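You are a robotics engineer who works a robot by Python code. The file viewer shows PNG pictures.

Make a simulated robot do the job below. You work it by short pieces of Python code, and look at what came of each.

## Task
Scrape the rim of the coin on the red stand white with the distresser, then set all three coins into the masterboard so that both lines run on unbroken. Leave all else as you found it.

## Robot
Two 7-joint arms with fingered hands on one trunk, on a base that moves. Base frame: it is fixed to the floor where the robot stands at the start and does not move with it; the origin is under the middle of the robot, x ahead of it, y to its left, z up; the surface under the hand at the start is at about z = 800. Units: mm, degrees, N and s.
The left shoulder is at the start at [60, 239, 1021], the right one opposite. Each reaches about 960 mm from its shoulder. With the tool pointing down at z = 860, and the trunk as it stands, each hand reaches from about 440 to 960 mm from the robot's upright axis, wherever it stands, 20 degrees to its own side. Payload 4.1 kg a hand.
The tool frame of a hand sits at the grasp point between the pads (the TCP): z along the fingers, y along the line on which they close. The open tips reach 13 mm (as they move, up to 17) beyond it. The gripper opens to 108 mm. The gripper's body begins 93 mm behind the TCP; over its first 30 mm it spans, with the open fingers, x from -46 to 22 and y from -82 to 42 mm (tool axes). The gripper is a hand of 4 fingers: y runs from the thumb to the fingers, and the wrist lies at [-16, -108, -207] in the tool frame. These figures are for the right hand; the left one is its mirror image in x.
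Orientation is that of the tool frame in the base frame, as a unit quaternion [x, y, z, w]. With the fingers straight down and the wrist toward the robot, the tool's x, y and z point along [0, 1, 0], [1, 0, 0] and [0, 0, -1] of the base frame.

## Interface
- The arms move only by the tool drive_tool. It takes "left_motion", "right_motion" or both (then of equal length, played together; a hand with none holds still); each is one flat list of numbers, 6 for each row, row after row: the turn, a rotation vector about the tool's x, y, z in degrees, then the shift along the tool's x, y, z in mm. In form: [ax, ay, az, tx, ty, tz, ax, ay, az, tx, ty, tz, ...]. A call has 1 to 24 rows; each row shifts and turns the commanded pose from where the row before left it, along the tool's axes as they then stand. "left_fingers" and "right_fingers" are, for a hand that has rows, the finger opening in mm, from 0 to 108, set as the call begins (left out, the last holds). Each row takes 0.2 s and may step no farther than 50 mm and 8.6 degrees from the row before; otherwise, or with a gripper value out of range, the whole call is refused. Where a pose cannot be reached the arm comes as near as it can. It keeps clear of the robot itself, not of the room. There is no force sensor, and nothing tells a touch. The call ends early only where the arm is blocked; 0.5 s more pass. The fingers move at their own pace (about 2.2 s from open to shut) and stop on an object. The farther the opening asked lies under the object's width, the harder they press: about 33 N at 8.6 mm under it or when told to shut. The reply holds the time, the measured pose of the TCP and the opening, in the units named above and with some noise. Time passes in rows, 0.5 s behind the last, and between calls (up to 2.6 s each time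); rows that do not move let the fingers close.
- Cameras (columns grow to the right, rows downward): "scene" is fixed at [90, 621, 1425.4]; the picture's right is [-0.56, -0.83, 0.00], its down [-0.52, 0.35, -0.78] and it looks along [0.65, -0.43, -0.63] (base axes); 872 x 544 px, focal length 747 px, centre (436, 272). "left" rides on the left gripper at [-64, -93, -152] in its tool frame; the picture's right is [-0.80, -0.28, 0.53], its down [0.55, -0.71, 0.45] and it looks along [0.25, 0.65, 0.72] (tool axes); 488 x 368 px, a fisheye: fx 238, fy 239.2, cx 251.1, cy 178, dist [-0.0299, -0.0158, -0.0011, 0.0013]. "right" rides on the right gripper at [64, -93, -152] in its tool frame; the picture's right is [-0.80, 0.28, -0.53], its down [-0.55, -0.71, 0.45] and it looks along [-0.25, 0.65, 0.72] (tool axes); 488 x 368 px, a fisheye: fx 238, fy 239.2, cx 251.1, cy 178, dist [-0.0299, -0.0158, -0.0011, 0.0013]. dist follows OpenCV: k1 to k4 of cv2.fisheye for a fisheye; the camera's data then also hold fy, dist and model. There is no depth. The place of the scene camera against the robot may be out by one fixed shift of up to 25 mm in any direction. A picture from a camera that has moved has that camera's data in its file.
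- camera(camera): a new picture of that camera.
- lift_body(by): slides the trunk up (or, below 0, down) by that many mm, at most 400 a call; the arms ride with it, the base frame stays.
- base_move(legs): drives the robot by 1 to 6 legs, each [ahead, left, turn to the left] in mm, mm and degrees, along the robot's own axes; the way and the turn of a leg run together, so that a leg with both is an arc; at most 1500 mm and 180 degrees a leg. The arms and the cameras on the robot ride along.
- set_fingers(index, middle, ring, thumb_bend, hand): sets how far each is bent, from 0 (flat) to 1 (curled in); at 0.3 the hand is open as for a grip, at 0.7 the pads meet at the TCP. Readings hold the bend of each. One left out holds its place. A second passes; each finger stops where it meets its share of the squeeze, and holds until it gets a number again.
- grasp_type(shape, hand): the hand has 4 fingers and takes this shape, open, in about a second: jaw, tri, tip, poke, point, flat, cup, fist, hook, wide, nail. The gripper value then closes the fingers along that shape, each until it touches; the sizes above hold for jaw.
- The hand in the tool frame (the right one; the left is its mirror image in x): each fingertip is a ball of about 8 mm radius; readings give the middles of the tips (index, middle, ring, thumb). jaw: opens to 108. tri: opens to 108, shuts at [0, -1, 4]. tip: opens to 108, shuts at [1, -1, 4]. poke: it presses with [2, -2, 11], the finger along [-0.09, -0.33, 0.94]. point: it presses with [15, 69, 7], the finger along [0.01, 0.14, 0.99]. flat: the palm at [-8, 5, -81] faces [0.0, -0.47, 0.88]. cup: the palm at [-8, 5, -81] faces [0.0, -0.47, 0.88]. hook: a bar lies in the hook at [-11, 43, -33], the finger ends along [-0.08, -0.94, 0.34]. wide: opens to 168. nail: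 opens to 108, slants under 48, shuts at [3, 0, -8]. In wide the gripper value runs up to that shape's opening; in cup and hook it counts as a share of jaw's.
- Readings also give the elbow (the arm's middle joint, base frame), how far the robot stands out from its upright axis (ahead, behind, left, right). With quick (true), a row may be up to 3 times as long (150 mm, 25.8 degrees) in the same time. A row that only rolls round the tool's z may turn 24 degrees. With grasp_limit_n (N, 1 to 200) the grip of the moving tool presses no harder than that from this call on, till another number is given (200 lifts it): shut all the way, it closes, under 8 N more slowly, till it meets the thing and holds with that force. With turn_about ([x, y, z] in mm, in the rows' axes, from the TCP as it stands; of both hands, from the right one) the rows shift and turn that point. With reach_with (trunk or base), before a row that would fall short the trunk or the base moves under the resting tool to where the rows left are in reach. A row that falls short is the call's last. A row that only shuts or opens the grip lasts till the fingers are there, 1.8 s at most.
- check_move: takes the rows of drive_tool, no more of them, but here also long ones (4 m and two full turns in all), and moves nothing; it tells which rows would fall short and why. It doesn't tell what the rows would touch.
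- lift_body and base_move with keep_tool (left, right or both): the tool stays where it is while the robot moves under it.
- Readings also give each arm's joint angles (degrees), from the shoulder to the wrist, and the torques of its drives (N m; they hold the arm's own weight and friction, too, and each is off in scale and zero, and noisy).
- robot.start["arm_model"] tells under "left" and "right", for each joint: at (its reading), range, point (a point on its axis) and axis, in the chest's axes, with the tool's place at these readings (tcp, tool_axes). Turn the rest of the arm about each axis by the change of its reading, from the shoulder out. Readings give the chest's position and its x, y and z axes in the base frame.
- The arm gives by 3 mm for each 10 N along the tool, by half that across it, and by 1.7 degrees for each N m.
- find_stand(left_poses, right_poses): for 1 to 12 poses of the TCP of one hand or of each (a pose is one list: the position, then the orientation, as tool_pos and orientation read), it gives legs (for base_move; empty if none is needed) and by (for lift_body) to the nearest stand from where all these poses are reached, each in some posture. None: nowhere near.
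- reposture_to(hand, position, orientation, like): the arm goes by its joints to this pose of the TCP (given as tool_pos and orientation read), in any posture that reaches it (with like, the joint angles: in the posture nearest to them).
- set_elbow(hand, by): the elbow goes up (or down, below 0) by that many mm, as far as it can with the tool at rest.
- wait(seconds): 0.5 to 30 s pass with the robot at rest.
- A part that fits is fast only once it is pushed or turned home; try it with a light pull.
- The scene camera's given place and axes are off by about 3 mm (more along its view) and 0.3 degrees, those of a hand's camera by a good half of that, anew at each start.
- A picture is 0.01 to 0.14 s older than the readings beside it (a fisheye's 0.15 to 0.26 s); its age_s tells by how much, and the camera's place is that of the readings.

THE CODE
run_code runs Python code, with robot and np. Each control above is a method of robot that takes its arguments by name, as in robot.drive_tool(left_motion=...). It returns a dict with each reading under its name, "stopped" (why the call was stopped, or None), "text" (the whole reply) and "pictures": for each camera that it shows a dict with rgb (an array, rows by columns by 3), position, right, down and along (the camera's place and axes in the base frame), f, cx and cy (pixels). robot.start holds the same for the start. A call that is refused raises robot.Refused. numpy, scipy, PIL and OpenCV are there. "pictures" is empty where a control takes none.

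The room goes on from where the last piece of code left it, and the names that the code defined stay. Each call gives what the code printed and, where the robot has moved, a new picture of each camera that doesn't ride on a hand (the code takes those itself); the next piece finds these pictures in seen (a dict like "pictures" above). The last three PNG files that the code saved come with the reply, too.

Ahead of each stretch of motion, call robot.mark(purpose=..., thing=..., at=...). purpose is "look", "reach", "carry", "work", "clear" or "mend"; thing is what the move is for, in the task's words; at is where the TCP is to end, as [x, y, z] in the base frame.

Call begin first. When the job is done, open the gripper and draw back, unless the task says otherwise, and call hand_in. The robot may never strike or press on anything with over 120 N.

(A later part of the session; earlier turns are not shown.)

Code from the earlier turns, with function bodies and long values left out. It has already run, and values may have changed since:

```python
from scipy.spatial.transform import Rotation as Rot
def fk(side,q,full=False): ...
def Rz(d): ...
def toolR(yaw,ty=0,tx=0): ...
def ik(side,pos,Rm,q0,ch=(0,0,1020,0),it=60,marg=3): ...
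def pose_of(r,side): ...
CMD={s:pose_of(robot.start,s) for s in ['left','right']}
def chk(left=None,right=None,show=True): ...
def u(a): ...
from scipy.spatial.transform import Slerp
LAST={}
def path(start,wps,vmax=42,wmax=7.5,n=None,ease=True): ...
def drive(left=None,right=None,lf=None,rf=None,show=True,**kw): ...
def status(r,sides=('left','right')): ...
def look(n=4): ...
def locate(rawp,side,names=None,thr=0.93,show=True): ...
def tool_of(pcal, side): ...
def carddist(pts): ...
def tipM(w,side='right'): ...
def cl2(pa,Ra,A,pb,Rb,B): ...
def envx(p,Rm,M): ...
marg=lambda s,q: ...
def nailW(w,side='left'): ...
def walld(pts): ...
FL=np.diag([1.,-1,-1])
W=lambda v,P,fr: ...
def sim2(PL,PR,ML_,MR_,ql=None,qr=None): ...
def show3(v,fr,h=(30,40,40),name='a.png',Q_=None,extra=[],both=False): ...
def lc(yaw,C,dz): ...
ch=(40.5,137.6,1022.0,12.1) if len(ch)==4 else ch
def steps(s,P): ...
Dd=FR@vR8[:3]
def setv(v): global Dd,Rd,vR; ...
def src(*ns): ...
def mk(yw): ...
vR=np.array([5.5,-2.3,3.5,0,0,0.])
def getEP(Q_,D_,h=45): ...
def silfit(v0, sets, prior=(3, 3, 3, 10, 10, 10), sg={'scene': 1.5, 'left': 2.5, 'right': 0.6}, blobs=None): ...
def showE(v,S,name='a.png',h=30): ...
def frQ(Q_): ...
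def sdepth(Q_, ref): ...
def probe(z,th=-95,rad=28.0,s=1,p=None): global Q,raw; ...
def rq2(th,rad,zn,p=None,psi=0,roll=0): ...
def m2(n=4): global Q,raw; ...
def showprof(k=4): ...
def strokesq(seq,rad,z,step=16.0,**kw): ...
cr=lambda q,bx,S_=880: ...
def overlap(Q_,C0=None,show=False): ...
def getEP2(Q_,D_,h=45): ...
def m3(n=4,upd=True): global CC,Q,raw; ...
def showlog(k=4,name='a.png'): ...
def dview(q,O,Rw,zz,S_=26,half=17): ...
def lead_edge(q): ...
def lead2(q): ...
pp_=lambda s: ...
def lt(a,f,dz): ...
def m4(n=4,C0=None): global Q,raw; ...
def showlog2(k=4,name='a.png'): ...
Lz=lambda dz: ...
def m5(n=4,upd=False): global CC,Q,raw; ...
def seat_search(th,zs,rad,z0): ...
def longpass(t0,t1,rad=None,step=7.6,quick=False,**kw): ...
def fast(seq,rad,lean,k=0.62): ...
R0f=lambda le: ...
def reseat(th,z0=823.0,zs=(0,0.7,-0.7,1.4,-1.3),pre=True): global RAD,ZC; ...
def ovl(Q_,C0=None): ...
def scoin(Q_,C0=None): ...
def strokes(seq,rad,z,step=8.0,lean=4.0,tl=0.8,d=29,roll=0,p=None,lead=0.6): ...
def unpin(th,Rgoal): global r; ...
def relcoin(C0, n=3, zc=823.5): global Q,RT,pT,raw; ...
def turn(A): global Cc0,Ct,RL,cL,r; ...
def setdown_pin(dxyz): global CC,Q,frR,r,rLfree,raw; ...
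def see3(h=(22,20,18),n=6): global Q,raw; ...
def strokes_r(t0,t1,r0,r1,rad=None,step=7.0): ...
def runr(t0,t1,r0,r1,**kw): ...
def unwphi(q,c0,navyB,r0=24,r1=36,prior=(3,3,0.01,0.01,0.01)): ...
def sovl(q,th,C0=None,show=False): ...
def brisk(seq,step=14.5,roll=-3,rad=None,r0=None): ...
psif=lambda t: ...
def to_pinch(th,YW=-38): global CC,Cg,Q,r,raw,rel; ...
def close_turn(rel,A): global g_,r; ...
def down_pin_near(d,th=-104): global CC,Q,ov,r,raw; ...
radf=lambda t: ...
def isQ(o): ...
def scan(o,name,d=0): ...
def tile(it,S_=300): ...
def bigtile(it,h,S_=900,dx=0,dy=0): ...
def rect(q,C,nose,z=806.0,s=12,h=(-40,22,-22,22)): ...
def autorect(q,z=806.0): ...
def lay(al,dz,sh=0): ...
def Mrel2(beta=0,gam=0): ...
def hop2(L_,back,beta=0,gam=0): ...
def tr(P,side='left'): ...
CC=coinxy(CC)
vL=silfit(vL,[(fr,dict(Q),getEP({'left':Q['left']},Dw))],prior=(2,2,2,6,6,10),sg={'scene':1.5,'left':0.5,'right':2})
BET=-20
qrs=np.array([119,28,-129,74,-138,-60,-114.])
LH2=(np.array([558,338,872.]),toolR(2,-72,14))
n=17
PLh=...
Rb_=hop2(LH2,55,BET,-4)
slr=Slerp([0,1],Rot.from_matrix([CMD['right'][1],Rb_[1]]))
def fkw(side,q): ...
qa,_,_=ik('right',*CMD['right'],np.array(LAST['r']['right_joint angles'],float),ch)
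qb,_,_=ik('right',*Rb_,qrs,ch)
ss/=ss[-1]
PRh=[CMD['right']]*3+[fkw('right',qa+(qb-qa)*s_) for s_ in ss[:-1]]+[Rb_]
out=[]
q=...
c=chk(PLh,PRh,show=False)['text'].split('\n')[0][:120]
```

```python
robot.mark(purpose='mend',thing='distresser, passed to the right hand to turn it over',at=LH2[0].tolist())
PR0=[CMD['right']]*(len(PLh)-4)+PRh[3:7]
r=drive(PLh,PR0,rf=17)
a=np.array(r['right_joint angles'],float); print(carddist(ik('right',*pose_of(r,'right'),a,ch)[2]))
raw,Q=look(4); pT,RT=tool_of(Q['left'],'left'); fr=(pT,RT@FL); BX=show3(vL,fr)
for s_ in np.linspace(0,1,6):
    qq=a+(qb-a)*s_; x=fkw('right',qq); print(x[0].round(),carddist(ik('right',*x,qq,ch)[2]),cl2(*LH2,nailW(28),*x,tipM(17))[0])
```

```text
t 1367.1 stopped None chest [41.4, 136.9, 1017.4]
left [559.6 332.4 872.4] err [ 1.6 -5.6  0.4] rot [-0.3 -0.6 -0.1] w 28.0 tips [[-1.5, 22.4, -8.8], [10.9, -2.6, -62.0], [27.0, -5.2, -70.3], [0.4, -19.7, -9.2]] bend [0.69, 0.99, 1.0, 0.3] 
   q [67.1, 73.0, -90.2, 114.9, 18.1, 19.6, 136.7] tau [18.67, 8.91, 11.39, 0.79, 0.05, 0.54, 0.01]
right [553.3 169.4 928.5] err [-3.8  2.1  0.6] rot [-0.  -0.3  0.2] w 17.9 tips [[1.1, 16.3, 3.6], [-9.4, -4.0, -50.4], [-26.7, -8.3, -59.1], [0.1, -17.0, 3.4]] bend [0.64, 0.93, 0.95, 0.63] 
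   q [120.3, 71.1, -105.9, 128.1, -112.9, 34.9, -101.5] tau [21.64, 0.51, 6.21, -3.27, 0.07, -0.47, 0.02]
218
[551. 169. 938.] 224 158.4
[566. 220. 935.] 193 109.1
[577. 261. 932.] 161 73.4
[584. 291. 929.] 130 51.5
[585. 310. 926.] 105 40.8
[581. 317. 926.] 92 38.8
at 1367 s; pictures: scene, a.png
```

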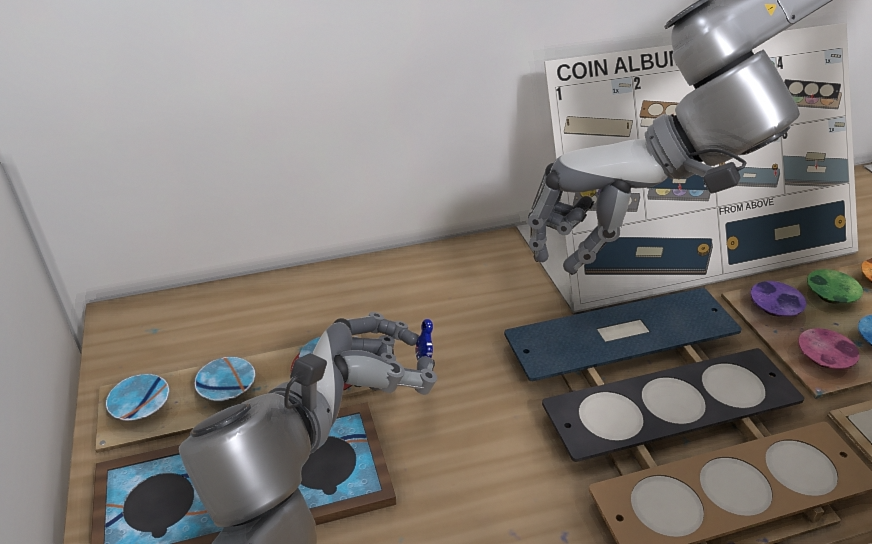

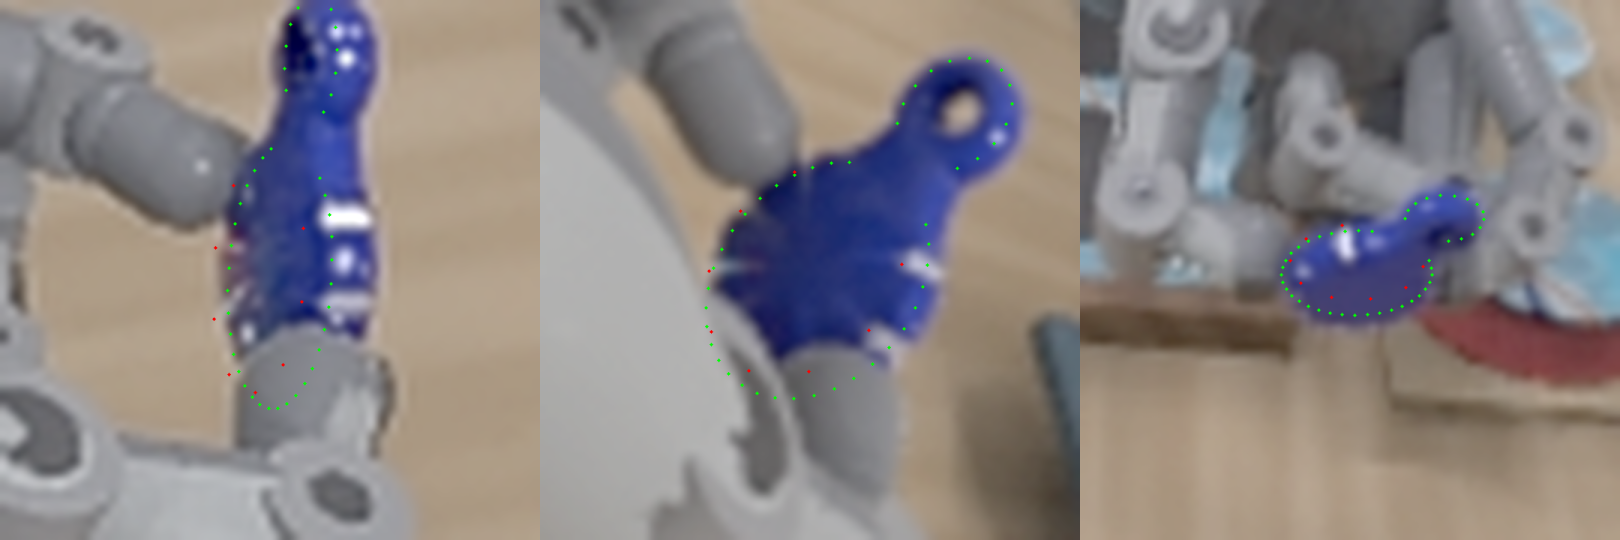

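```python
La=(LH2[0]+np.array([1.6,-5.6,0.4]),LH2[1]); eRh=np.array([-4.0,2.5,0.6])
Rb_=hop2(La,50,BET,-4); Rb_=(Rb_[0]-eRh,Rb_[1]); qb,e,pt=ik('right',*Rb_,qrs+[10,0,-6,0,0,0,0],ch); print(qb.round(),carddist(pt))
r=robot.reposture_to(hand='right',position=Rb_[0].tolist(),orientation=Rot.from_matrix(Rb_[1]).as_quat().tolist(),like=qb.tolist()); LAST['r']=r; CMD['right']=Rb_; status(r)
a=np.array(r['right_joint angles'],float); print(carddist(ik('right',*pose_of(r,'right'),a,ch)[2]))
raw,Q=look(6)
for c in ('left','right'): Q[c]=locate(raw[c],c)
pT,RT=tool_of(Q['left'],'left'); pTR,RTR=tool_of(Q['right'],'right'); fr=(pT,RT@FL); print(pT-CMD['left'][0],pTR-CMD['right'][0])
Dw=W(vL,np.zeros((1,3)),fr)[0]
vL=silfit(vL,[(fr,dict(Q),getEP(Q,Dw))],prior=(2,2,2,6,6,6),sg={'scene':1.0,'left':0.5,'right':1.0}); BX=show3(vL,fr,both=True)
```

```text
[ 129.   34. -141.   90. -120.  -44.  -94.] 83
t 1369.2 stopped None chest [40.7, 136.6, 1018.3]
left [559.6 332.9 872.2] err [ 1.6 -5.1  0.2] rot [-0.4 -0.5 -0.1] w 28.0 tips [[-1.5, 22.4, -8.8], [10.9, -2.6, -62.0], [27.0, -5.2, -70.3], [0.4, -19.7, -9.2]] bend [0.69, 0.99, 1.0, 0.3] 
   q [66.9, 72.9, -90.1, 115.0, 18.1, 19.5, 136.6] tau [19.81, 9.44, 11.67, 1.27, 0.04, 0.68, 0.04]
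right [584.1 311.5 922. ] err [-0.6  0.1  0.3] rot [-0.   0.1 -0.2] w 17.9 tips [[1.1, 16.3, 3.6], [-9.4, -4.0, -50.4], [-26.7, -8.3, -59.1], [0.1, -17.0, 3.4]] bend [0.64, 0.93, 0.95, 0.63] 
   q [128.2, 37.6, -135.9, 91.4, -125.7, -39.9, -90.1] tau [29.37, 4.29, 3.71, -5.57, 0.56, -0.82, 0.0]
84
left n 5 rms 0.12 corr [ 0.1  0.  -0.2  0.  -0.1 -0. ]
few features ['blackhole', 'bnear']
[ 0.3 -4.2 -0.5] [-1.4 -1.1  0.3]
[-2.6 -0.9  3.3  3.5 -1.7 21.5  0.7  0.  -0.1 -0. ] sd [0.5 0.9 1.2 0.9 1.1 1. ] rms 0.72 [((0, 'scene'), 44), ((0, 'left'), 63)]
at 1369 s; pictures: scene, a.png
```

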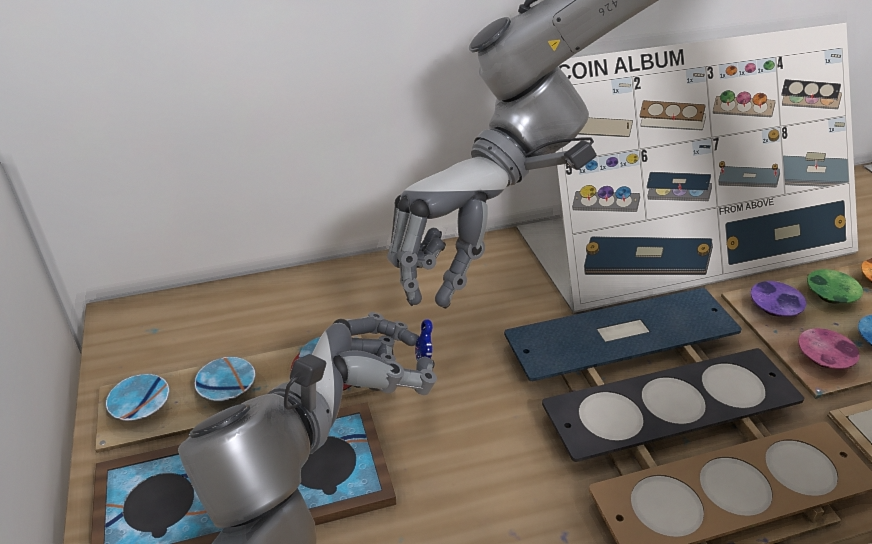

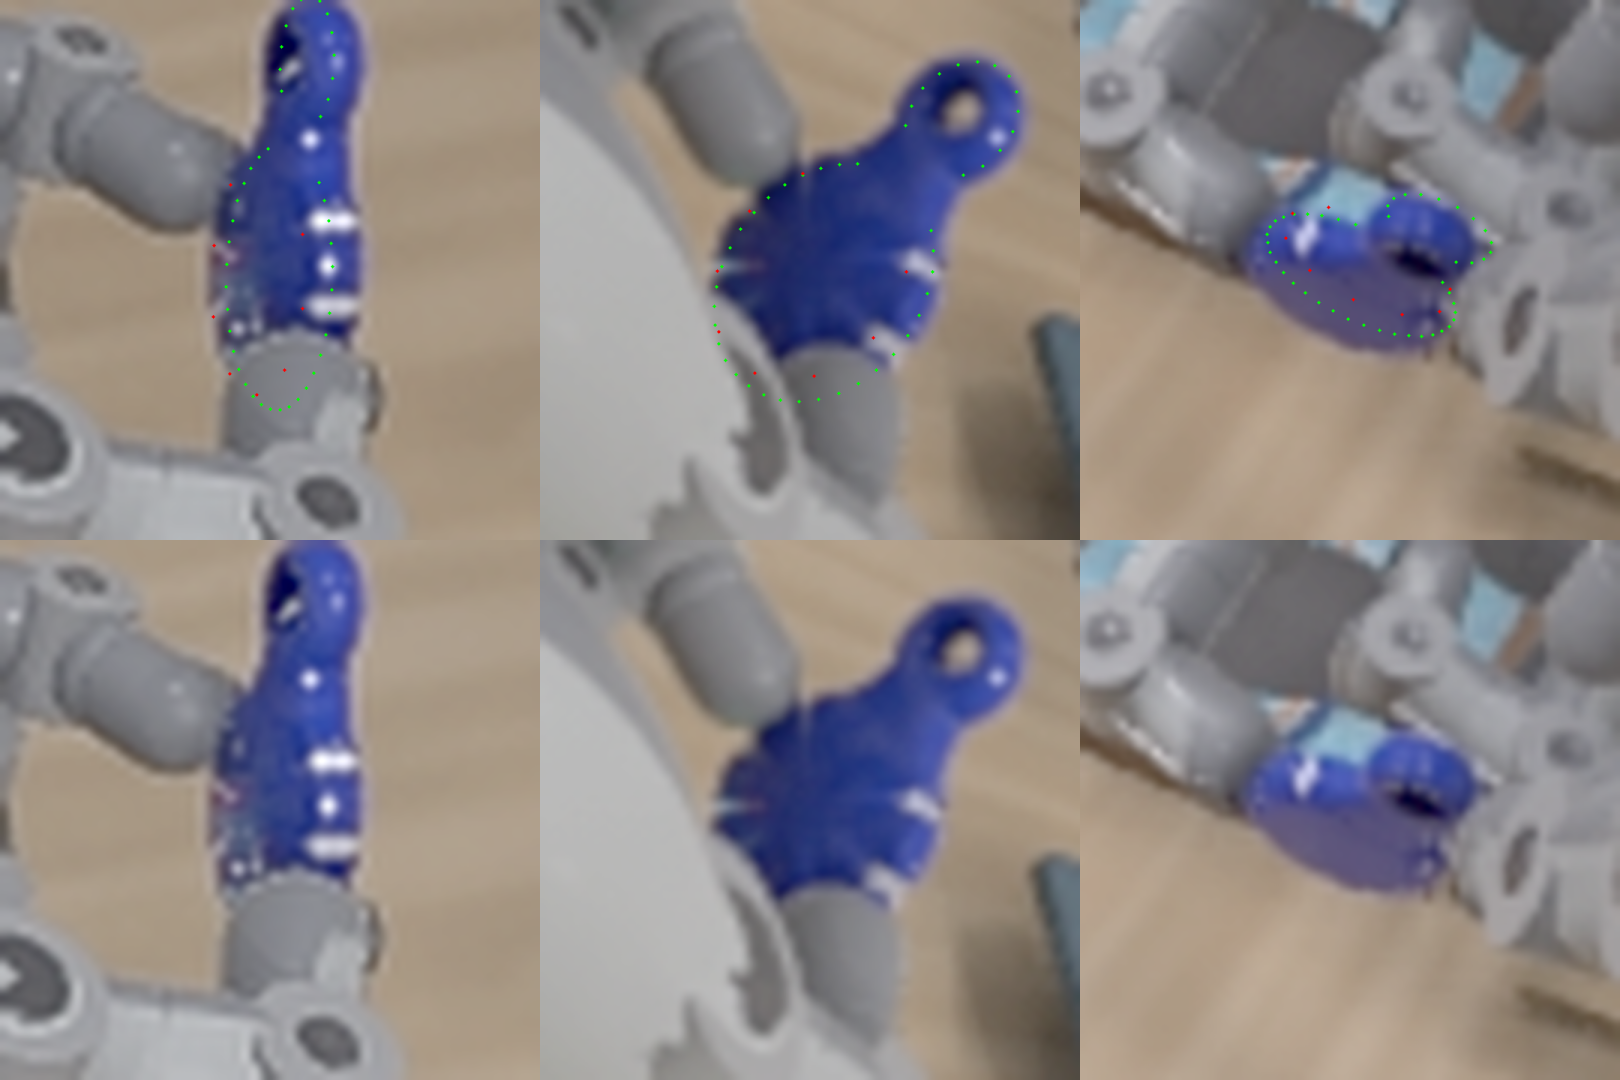

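```python
def discR():
    global raw,Q,fr,pT,RT,pTR,RTR,Dw
    raw,Q=look(5); Q['left']=locate(raw['left'],'left',show=False)
    pT,RT=tool_of(Q['left'],'left'); pTR,RTR=tool_of(Q['right'],'right'); fr=(pT,RT@FL); Dw=W(vL,np.zeros((1,3)),fr)[0]; Rg=W(vL,np.array([[-24.7,0,0.]]),fr)[0]
    print('disc in right frame',(RTR.T@(Dw-pTR)).round(1),'ring',(RTR.T@(Rg-pTR)).round(1)); r_=LAST['r']
    tp=np.array([pTR+RTR@np.array(r_['right_fingertips'][i]) for i in (0,3)]); show3(vL,fr,h=(40,45,45),extra=[(tp,(255,255,0))]); return RTR.T@(Dw-pTR)
d=RTR.T@(Dw-pTR); print(d, RTR.T@(W(vL,np.array([[-24.7,0,0.]]),fr)[0]-pTR))
p_,R_=CMD['right']; dd=np.array([d[0]-1.0,d[1]-1.5,d[2]-30])
P=[(p_+R_@(dd*[min(1,k*1.5),min(1,k*1.5),k]),R_) for k in (0.2,0.55,0.85,1.0)]
r=drive(right=P,show=False); d=discR()
```

```text
[ 5.3  2.8 58.4] [ 4.4  1.5 33.5]
disc in right frame [ 1.1 -2.7 29.6] ring [ 0.7 -1.9  5. ]
at 1371 s; pictures: scene, a.png
```

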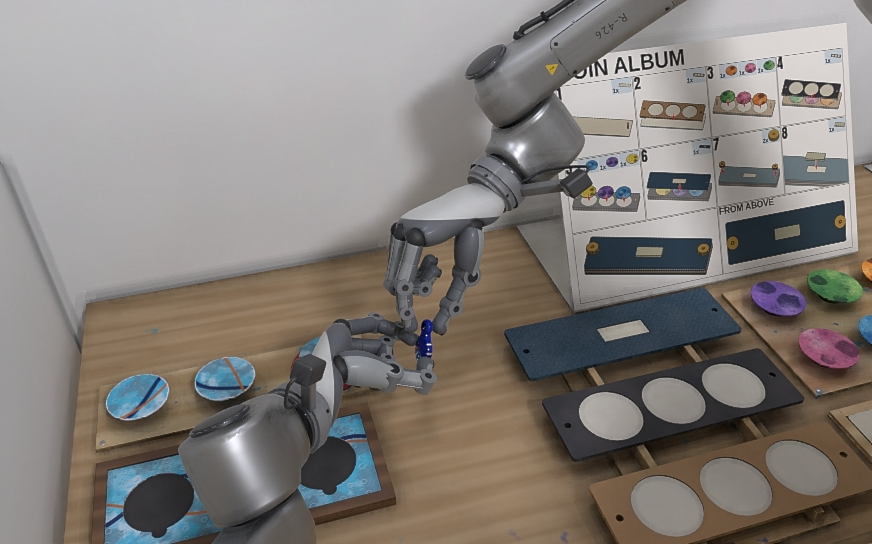

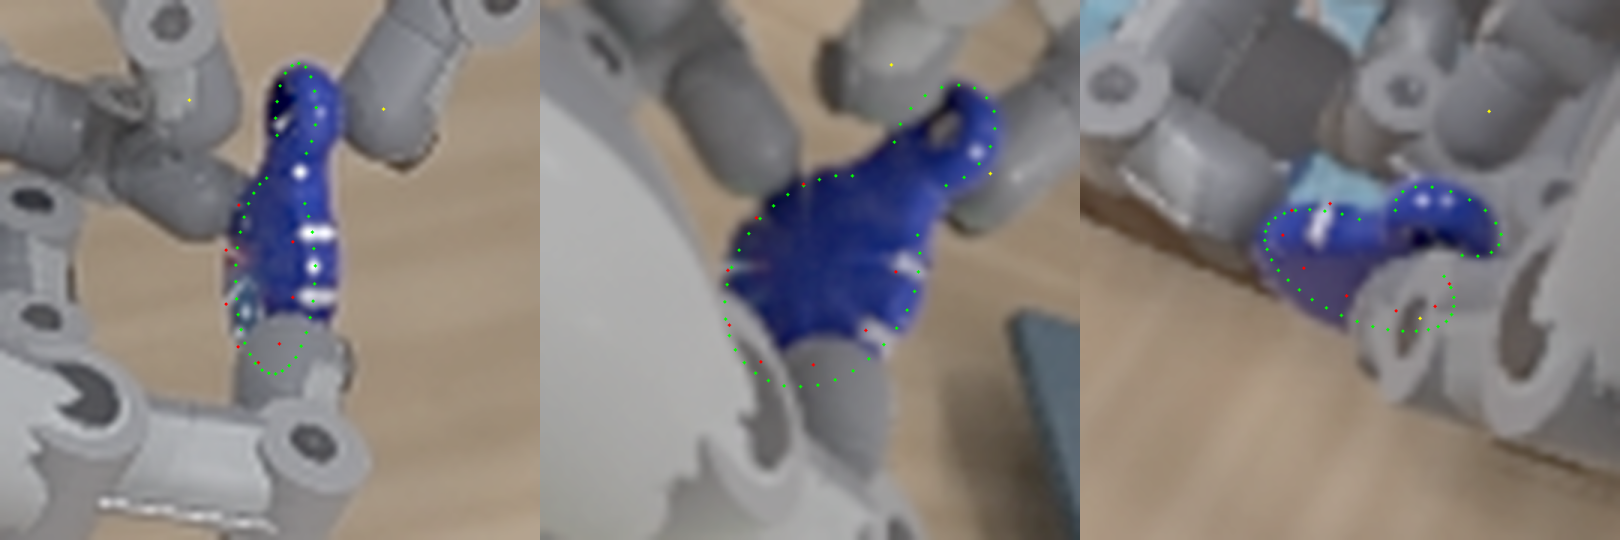

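```python
p_,R_=CMD['right']; dd=np.array([0.0,-2.0,24.3])
P=[(p_+R_@(dd*[1,min(1,k*4),k]),R_) for k in (0.15,0.45,0.75,0.93,1.0)]
r=drive(right=P,show=False); d=discR(); print(r['left_gripper_width'])
```

```text
disc in right frame [0.7 0.5 6.6] ring [  0.3   1.3 -18.1]
28.0
at 1372 s; pictures: scene, a.png
```

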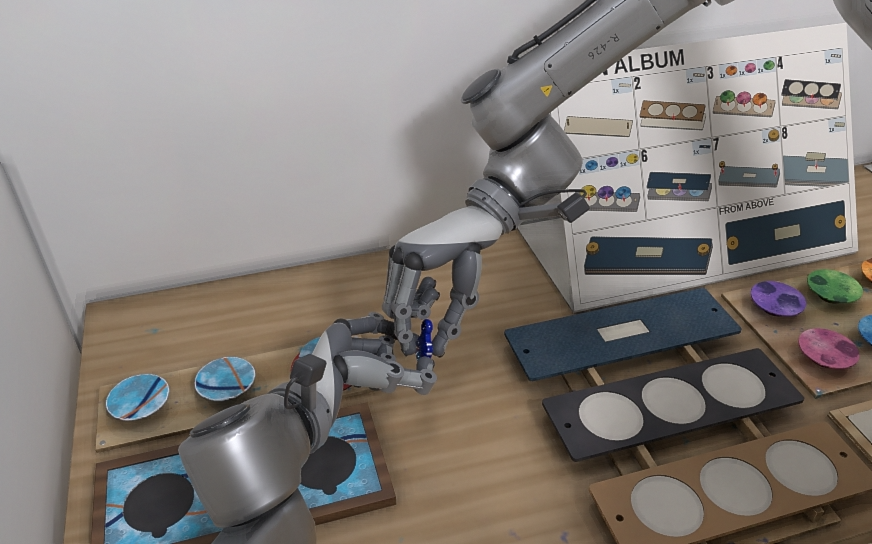

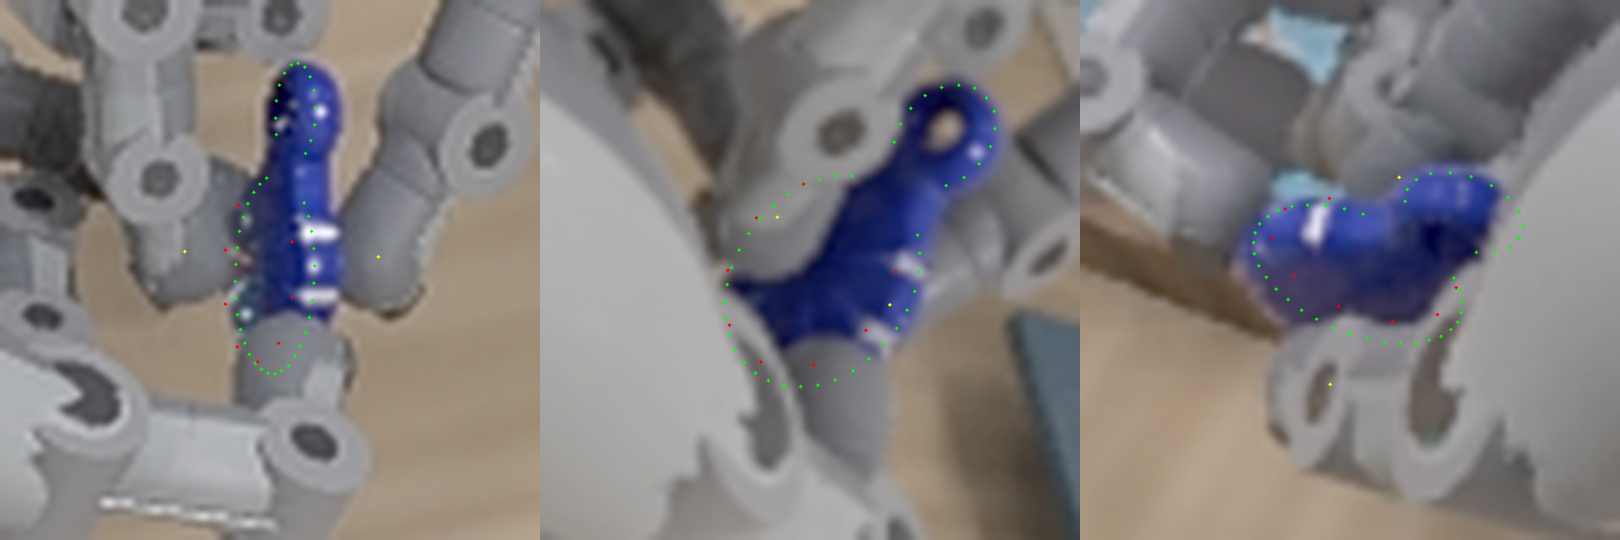

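```python
p_,R_=CMD['right']; g_=(p_+R_@np.array([0.0,0.4,0.3]),R_)
r=drive(right=[g_]*6,rf=0,grasp_limit_n=9)
if 2<r['right_gripper_width']<8.5:
    r=drive(left=[CMD['left']]*2,lf=46,show=False)
    pl,Rl=CMD['left']; r=drive(left=[(pl-Rl[:,2]*b+[0,0,0],Rl) for b in (3,10,20,30,36)],right=[(g_[0]-b*R_[:,2],R_) for b in (0,0,1,3,5)],show=False)
raw,Q=look(6); frR=frQ(Q); v0=np.array([6.0,-0.5,1.5,0,0,0.]); D_=W(v0,np.zeros((1,3)),frR)[0]
S13=(frR,dict(Q),getEP(Q,D_)); v=silfit(v0,[S13],prior=(3,3,2,8,8,10)); showE(v,S13); print(r['right_fingertips']); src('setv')
```

```text
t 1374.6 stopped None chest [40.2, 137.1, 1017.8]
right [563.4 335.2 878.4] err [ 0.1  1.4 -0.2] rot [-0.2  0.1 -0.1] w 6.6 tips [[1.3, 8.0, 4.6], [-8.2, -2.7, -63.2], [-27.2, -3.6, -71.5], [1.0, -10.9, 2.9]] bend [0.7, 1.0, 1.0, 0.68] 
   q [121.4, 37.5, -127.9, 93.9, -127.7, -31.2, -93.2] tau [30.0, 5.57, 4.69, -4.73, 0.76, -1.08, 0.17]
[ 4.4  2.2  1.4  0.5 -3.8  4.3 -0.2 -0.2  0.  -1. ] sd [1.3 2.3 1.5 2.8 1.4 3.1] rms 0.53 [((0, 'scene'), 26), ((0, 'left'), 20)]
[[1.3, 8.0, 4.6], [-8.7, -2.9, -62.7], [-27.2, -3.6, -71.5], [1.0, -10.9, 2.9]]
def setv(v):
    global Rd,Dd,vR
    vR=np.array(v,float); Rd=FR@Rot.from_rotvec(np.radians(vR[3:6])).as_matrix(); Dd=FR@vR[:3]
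at 1378 s; pictures: scene, a.png
```

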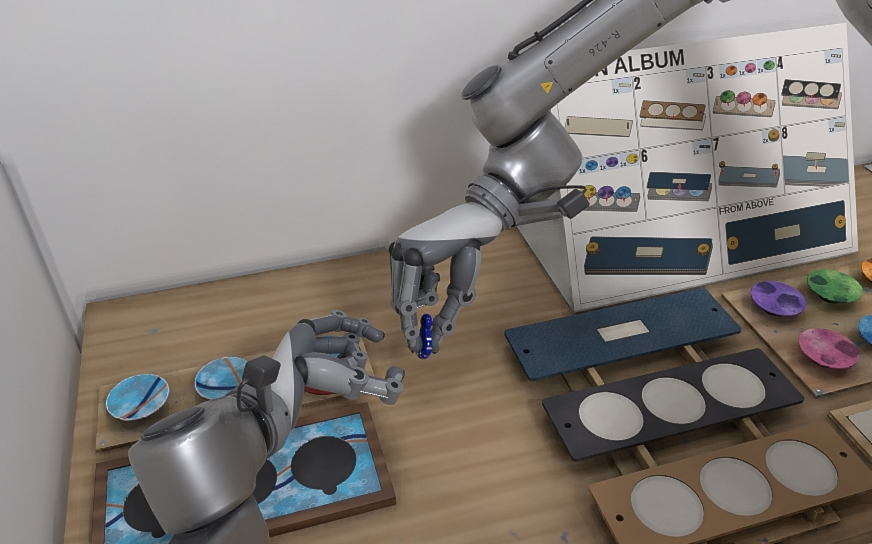

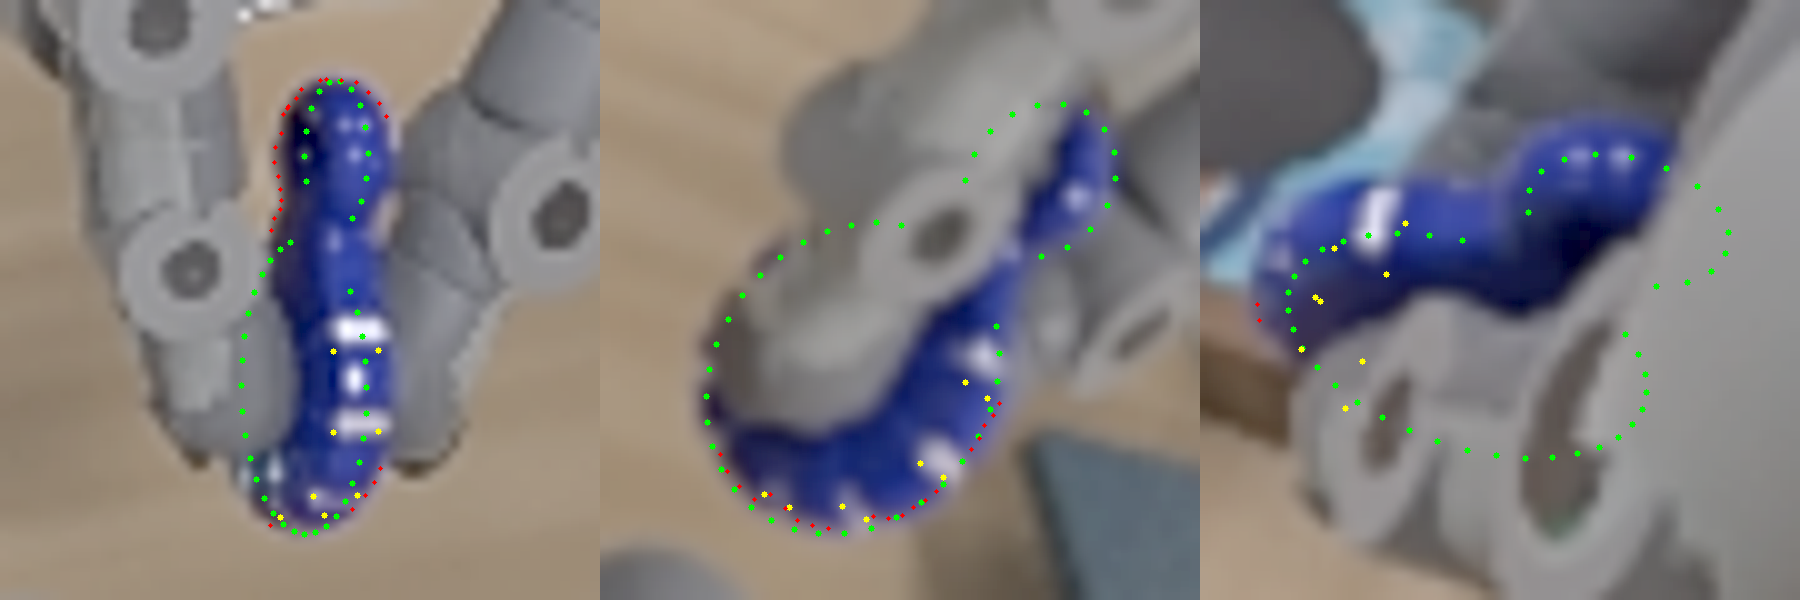

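```python
setv([5.3,-0.5,1.0,0.5,-3.8,2.5]); Dd_now=Dd.copy(); AZR=39; DC_=np.array([545.0,321.0,0]); NOSE=DC_-13*u(AZR)
print(lay(26,0)[0],lay(26,0)[1].round(2),envx(*lay(26,0),tipM(6)))
PRl=path(CMD['right'],[lay(26,24)],vmax=20,wmax=7); print(len(PRl),steps('right',PRl),tr(PRl+[lay(26,0),lay(18,3,15),lay(10,3,28)],'right'))
a=np.array(LAST['r']['right_joint angles'],float)
for x in PRl:
    a,e,pt=ik('right',*x,a,ch); print(round(e),a.round(),carddist(pt),end=' | ')
print()
hM=np.array([562.8,540.3,809.5]); hR=np.array([540.1,466.0,809.5]); hL=np.array([585.4,614.6,809.5]); cM=np.array([688,507.3,822.5]); cLL=np.array([714.4,593.0,822.5])
for yaw in (-20,0,20,40,60):
    PLc=path(CMD['left'],[(np.array([600,410,895.]),toolR(yaw*0.6,-35,5)),lc(yaw,CC,40)],vmax=25,wmax=8)
    print(yaw,len(PLc),tr(PLc+[lc(yaw,CC,0),lc(yaw,CC,15),lc(yaw-16,hM,20),lc(yaw-16,hM,10)]),cl2(*PLc[-1],tipM(75,'left'),*lay(10,3,28),tipM(72)))
```

```text
[542.7 318.2 818.9] [[-0.6  0.7 -0.3]
 [ 0.8  0.6 -0.2]
 [ 0.  -0.4 -0.9]] (np.float64(3.9), 'table', 'index')
11 (np.float64(6.5), np.float64(5.2)) rt: row 8, 9, 10 (row 8: the arm would meet the robot's body; short by 3.0 mm and 3.0 degrees; another posture of t
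0 [ 122.   37. -129.   94. -128.  -30.  -91.] 98 | 0 [ 125.   35. -131.   95. -127.  -28.  -88.] 112 | 0 [ 129.   31. -135.   96. -126.  -25.  -82.] 131 | 0 [ 134.   27. -138.   97. -126.  -23.  -76.] 150 | 0 [ 138.   22. -142.   97. -125.  -23.  -69.] 170 | 0 [ 141.   17. -144.   97. -130.  -22.  -58.] 189 | 0 [ 144.   13. -144.   97. -139.  -21.  -43.] 208 | 0 [ 146.    9. -144.   97. -148.  -20.  -27.] 227 | 0 [ 147.    5. -144.   97. -158.  -22.  -13.] 245 | 6 [ 148.    3. -144.   97. -161.  -23.   -6.] 255 | 12 [ 149.    3. -144.   97. -161.  -23.   -4.] 258 | 
-20 12 OK (np.float64(28.0), 'cam', 'wrist')
0 12 OK (np.float64(-7.9), 'cam', 'wrist')
20 12 OK (np.float64(-12.2), 'cam', 'wrist')
40 13 t: row 14 (row 14: the arm would meet the other arm; short by 5.0 mm and 0.0 degrees; another posture of the arm re (np.float64(-36.5), 'wrist', 'wrist')
60 15 t: row 16 (row 16: the arm would meet the other arm; short by 14.0 mm and 0.0 degrees; another posture of the arm r (np.float64(-38.5), 'wrist', 'wrist')
at 1378 s; pictures: scene
```

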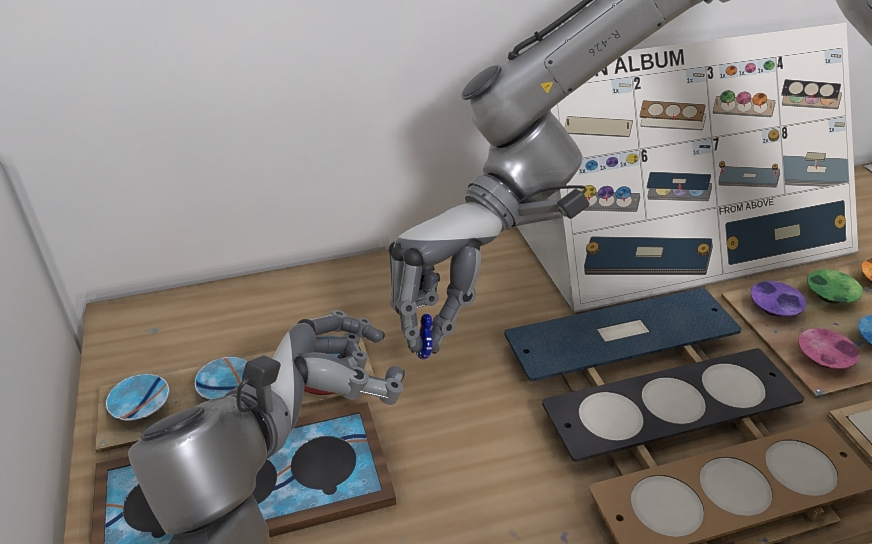

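```python
qa,_,_=ik('right',*CMD['right'],np.array(LAST['r']['right_joint angles'],float),ch)
for al in (22,26):
    G=lay(al,30); qb,e,pt=ik('right',*G,np.array([113.8,36.4,-100.7,103.7,-95.9,51.4,-101.4]),ch); print(al,e,qb.round(),marg('right',qb))
    ss=np.cumsum([0.35,0.75]+[1]*8+[0.75,0.35]); ss/=ss[-1]; PRl=[fkw('right',qa+(qb-qa)*s_) for s_ in ss[:-1]]+[G]
    print([x[0].round().tolist() for x in PRl]); print(steps('right',PRl),tr(PRl+[lay(al,0),lay(al-8,3,15),lay(10,3,28)],'right'),[cl2(*CMD['left'],nailW(46),*x,tipM(6))[0] for x in PRl])
```

```text
22 0.022672896149749714 [ 110.   34.  -99.   92.  -79.   56. -128.] 44
[[571.0, 340.0, 882.0], [583.0, 354.0, 881.0], [598.0, 368.0, 879.0], [609.0, 377.0, 875.0], [616.0, 380.0, 870.0], [618.0, 378.0, 864.0], [615.0, 372.0, 857.0], [605.0, 363.0, 852.0], [590.0, 350.0, 847.0], [569.0, 336.0, 846.0], [551.0, 324.0, 848.0], [542.0, 317.0, 849.0]]
(np.float64(7.4), np.float64(25.2)) OK [np.float64(14.5), np.float64(-3.2), np.float64(-10.7), np.float64(-13.3), np.float64(-12.2), np.float64(-8.5), np.float64(-7.0), np.float64(-7.8), np.float64(-12.8), np.float64(-8.0), np.float64(3.9), np.float64(11.7)]
26 0.07615302046486959 [ 109.   33.  -99.   88.  -75.   59. -132.] 40
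[[572.0, 340.0, 882.0], [587.0, 356.0, 881.0], [604.0, 371.0, 879.0], [618.0, 379.0, 875.0], [627.0, 382.0, 869.0], [629.0, 379.0, 862.0], [625.0, 373.0, 855.0], [614.0, 363.0, 848.0], [597.0, 351.0, 844.0], [573.0, 336.0, 844.0], [553.0, 324.0, 846.0], [543.0, 318.0, 849.0]]
(np.float64(8.0), np.float64(27.4)) OK [np.float64(13.5), np.float64(-6.3), np.float64(-10.2), np.float64(-13.8), np.float64(-4.9), np.float64(1.3), np.float64(3.4), np.float64(-0.1), np.float64(-8.1), np.float64(-7.8), np.float64(-1.3), np.float64(7.0)]
at 1378 s; pictures: scene
```

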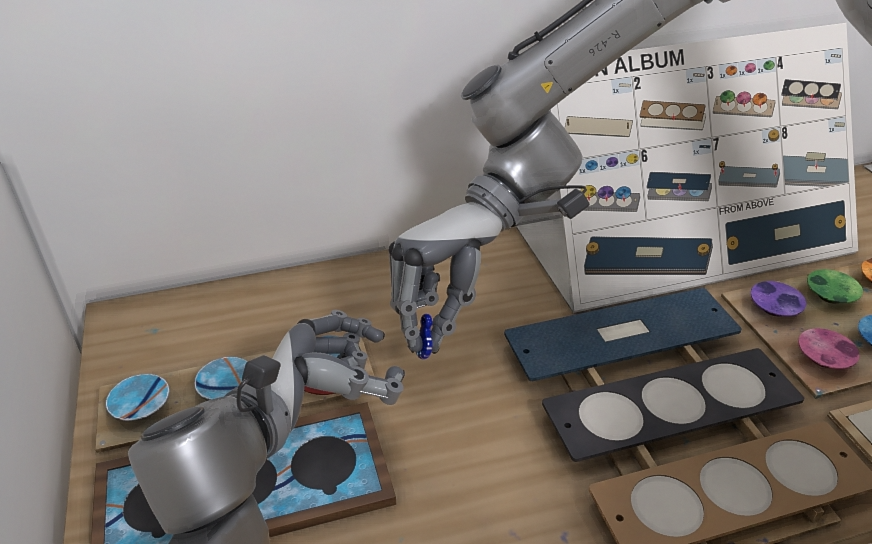

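```python
al=24; G=lay(al,26); qb,e,pt=ik('right',*G,np.array([113.8,36.4,-100.7,103.7,-95.9,51.4,-101.4]),ch)
J_=[fkw('right',qa+(qb-qa)*s_) for s_ in ss[:-1]]+[G]; p0=CMD['right'][0]
PRl=[(0.35*p+0.65*(p0+(G[0]-p0)*s_),Rm) for (p,Rm),s_ in zip(J_,ss)]
LW=(np.array([645,468,885.]),toolR(-22,-14,0)); PLc=path(CMD['left'],[(np.array([590,430,888.]),Slerp([0,1],Rot.from_matrix([CMD['left'][1],LW[1]]))(0.3).as_matrix()),LW],n=13)
PRl=[CMD['right']]+PRl
print(steps('right',PRl),steps('left',PLc)); c=chk(PLc,PRl+[lay(al,0),lay(al-8,3,15),lay(10,3,28)],show=False)['text'].split('\n')[0][:150]; print(c)
cls=[cl2(*a_,nailW(46),*b_,tipM(6))[0] for a_,b_ in zip(PLc,PRl)]; print(cls,cl2(*LW,tipM(75,'left'),*lay(10,3,28),tipM(72)),cl2(*LW,nailW(46),*lay(al,0,10),tipM(72)),[envx(*a_,nailW(46))[0] for a_ in PLc])
if 'every' in c and min(cls)>15 and max(steps('right',PRl)[0],steps('left',PLc)[0])<8.6:
    robot.mark(purpose='carry',thing='distresser, back to its place the right way up',at=lay(al,0)[0].round().tolist())
    r=drive(PLc,PRl); a=np.array(r['right_joint angles'],float); print(carddist(ik('right',*pose_of(r,'right'),a,ch)[2]))
    raw,Q=look(6); frR=frQ(Q); D_=W(vR,np.zeros((1,3)),frR)[0]; S12=(frR,dict(Q),getEP(Q,D_)); v=silfit(vR,[S12],prior=(2,2,2,6,6,8)); showE(v,S12); print(frR[0],W(v,np.array([[0,0,0.],[15,0,0],[-24.7,0,0]]),frR))
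```

```text
(np.float64(7.6), np.float64(11.2)) (np.float64(5.3), np.float64(20.4))
Traceback (most recent call last):
  File "code724", line 6, in <module>
    print(steps('right',PRl),steps('left',PLc)); c=chk(PLc,PRl+[lay(al,0),lay(al-8,3,15),lay(10,3,28)],show=False)['text'].split('\n')[0][:150]; print(c)
                                                   ~~~^^^^^^^^^^^^^^^^^^^^^^^^^^^^^^^^^^^^^^^^^^^^^^^^^^^^^^^^^^^^
  File "code8", line 13, in chk
    r=robot.check_move(**kw)
Refused: give rows for one hand, or as many for the one as for the other
at 1378 s; pictures: none, as the robot has not moved
```

```python
c=chk(PLc+[LW]*3,PRl+[lay(al,0),lay(al-8,3,15),lay(10,3,28)],show=False)['text'].split('\n')[0][:150]; print(c)
cls=[cl2(*a_,nailW(46),*b_,tipM(6))[0] for a_,b_ in zip(PLc,PRl)]; print(cls,cl2(*LW,tipM(75,'left'),*lay(10,3,28),tipM(72)),cl2(*LW,nailW(46),*lay(al,0,10),tipM(72)),[envx(*a_,nailW(46))[0] for a_ in PLc])
if 'every' in c and min(cls)>15 and max(steps('right',PRl)[0],steps('left',PLc)[0])<8.6:
    robot.mark(purpose='carry',thing='distresser, back to its place the right way up',at=lay(al,0)[0].round().tolist())
    r=drive(PLc,PRl); a=np.array(r['right_joint angles'],float); print(carddist(ik('right',*pose_of(r,'right'),a,ch)[2]))
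    raw,Q=look(6); frR=frQ(Q); D_=W(vR,np.zeros((1,3)),frR)[0]; S12=(frR,dict(Q),getEP(Q,D_)); v=silfit(vR,[S12],prior=(2,2,2,6,6,8)); showE(v,S12); print(frR[0],W(v,np.array([[0,0,0.],[15,0,0],[-24.7,0,0]]),frR))
```

```text
every row is in reach
[np.float64(29.5), np.float64(40.6), np.float64(52.8), np.float64(61.0), np.float64(66.1), np.float64(71.6), np.float64(77.5), np.float64(84.8), np.float64(93.4), np.float64(103.3), np.float64(107.8), np.float64(108.1), np.float64(108.0)] (np.float64(100.2), 'index', 'index') (np.float64(98.1), 'thumb', 'palm') [np.float64(39.1), np.float64(44.8), np.float64(51.2), np.float64(42.5), np.float64(40.6), np.float64(40.9), np.float64(43.2), np.float64(47.5), np.float64(53.9), np.float64(62.5), np.float64(67.1), np.float64(65.9), np.float64(65.4)]
STOPPED time: 1380.0
left_tool_pos: [569.5, 373.6, 881.7]
left_orientation: [0.638, 0.533, -0.448, 0.33]
left_gripper_width: 47.1
left_shape: nail
left_bend: [0.59, 0.93, 0.95, 0.31]
left_fingertips: [[-0.3, 30.5, -7.7], [9.7, -4.5, -50.9], [27.1, -6.4, -59.8], [0.3, -31.2, -8.8]]
left_joint angles: [74.8, 75.8, -97.5, 109.4, 12.9, 26.8, 141.0]
left_joint torques: [18.91, 8.32, 11.9, -0.55, 0.39, 0.37, -0.03]
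left_elbow: [222.5, 739.2, 1066.0]
right_tool_pos: [566.5, 334.0, 881.1]
right_orientation: [0.101, 0.957, 0.209, -0.177]
right_gripper_width: 6.6
right_shape: tip
right_bend: [0.7, 1.0, 1.0, 0.68]
right_fingertips: [[1.3, 8.0, 4.6], [-8.7, -2.9, -62.7], [-27.2, -3.6, -71.5], [1.0, -10.9, 2.9]]
right_joint angles: [121.3, 38.6, -126.9, 95.1, -126.1, -28.0, -94.8]
right_joint torques: [30.0, 6.03, 4.66, -3.54, 0.64, -0.7, -0.04]
right_elbow: [498.6, -60.1, 1250.6]
left joints allow a turn about the tool's z of: [130.0, -40.0]
right joints allow a turn about the tool's z of: [60.0, -120.0]
trunk travel left (down, up): [-525.0, 415.0]
robot x, y, heading: [37.6, 131.7, 12.1]
stands out: [662.0, 289.0, 634.0, 364.0]
chest position: [40.6, 135.4, 1017.9]
chest axes: [[0.9779, 0.2091, -0.0034], [-0.2091, 0.9779, -0.0005], [0.0032, 0.0011, 1.0]]
stopped in row 4 (left hand): the arm was blocked; the commanded pose is now the measured one
t 1380.0 stopped stopped in row 4 (left hand): the arm was blocked; the commanded pose is now the measured one chest [40.6, 135.4, 1017.9]
left [569.5 373.6 881.7] err [-75.5 -94.4  -3.3] rot [-50.3  18.7  10.4] w 47.1 tips [[-0.3, 30.5, -7.7], [9.7, -4.5, -50.9], [27.1, -6.4, -59.8], [0.3, -31.2, -8.8]] bend [0.59, 0.93, 0.95, 0.31] 
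   q [74.8, 75.8, -97.5, 109.4, 12.9, 26.8, 141.0] tau [18.91, 8.32, 11.9, -0.55, 0.39, 0.37, -0.03]
right [566.5 334.  881.1] err [24.3 16.2 36. ] rot [47.  -4.5 32.2] w 6.6 tips [[1.3, 8.0, 4.6], [-8.7, -2.9, -62.7], [-27.2, -3.6, -71.5], [1.0, -10.9, 2.9]] bend [0.7, 1.0, 1.0, 0.68] 
   q [121.3, 38.6, -126.9, 95.1, -126.1, -28.0, -94.8] tau [30.0, 6.03, 4.66, -3.54, 0.64, -0.7, -0.04]
96
[ 4.8  1.4  2.1  2.2 -3.2  1.7 -0.5 -0.1  0.8 -0.1] sd [1.1 1.6 1.3 2.2 1.2 2.7] rms 0.94 [((0, 'scene'), 26), ((0, 'left'), 19)]
[566.2 334.  881.8] [[565.5 334.1 876.4]
 [561.2 339.8 863.2]
 [572.5 324.6 898.1]]
at 1380 s; pictures: scene, a.png
```

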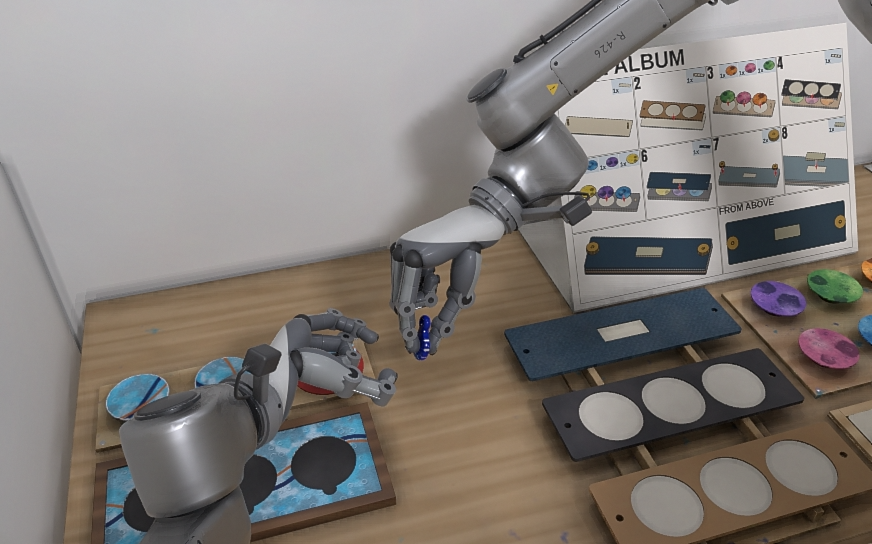

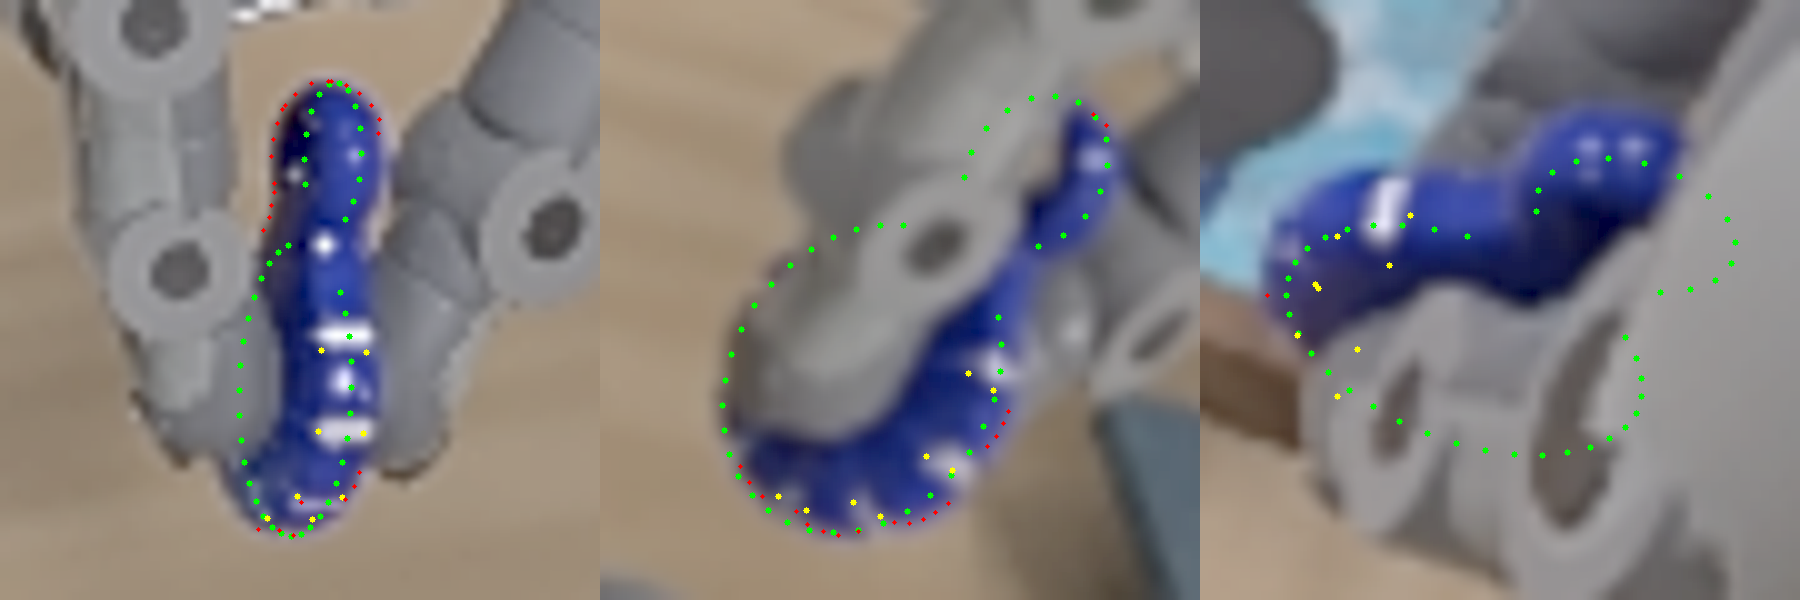

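```python
r=LAST['r']; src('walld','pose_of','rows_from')
CMD['left']=pose_of(r,'left'); CMD['right']=pose_of(r,'right')
c=robot.check_move(left_motion=[0]*6,right_motion=[0]*6); print(c['text'])
for s_ in ('left','right'):
    p,Rm=CMD[s_]; print(s_,(p+np.array(r[s_+'_fingertips'])@Rm.T).round(1).tolist())
a=np.array(r['left_joint angles'],float)
def nullwalk(side,pose,q,dq1,n):
    out=[]
    for i in range(n):
        T,A,pts,axs=fk(side,q,True); J=np.vstack([np.cross(axs,T-pts).T,200*axs.T]); nv=np.linalg.svd(J)[2][-1]; nv*=np.sign(nv[2]*dq1)
        q,e,pt=ik(side,*pose,q+nv*abs(dq1),ch); out.append((q.copy(),e,pt))
    return out
for q,e,pt in nullwalk('left',CMD['left'],a,-10,8): print(q.round(),round(e,1),pt[3].round(),walld(pt),marg('left',q))
```

```text
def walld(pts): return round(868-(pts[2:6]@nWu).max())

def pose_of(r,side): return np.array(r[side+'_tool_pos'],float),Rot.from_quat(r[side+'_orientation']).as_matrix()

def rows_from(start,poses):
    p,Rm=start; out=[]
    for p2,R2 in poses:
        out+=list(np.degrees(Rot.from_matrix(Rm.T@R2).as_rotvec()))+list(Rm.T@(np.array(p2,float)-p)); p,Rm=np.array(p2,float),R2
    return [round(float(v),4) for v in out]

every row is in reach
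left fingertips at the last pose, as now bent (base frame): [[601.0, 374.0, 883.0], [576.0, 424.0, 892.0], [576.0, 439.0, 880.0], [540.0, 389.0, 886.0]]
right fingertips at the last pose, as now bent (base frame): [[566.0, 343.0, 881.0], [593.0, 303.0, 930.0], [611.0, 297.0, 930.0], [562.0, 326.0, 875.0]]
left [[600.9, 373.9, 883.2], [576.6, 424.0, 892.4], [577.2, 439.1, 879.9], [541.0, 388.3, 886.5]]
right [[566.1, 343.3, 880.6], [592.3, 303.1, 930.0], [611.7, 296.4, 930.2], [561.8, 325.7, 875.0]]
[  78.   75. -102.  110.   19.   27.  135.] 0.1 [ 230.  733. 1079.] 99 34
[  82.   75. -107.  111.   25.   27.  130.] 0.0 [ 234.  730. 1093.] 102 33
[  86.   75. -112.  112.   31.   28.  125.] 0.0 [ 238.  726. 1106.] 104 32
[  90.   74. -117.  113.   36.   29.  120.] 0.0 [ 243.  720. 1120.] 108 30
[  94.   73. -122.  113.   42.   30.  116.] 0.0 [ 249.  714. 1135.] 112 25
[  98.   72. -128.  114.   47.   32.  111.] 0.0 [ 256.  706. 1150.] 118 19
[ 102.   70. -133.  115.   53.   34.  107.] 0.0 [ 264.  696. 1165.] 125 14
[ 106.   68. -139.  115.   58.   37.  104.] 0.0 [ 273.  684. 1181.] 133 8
at 1380 s; pictures: scene
```

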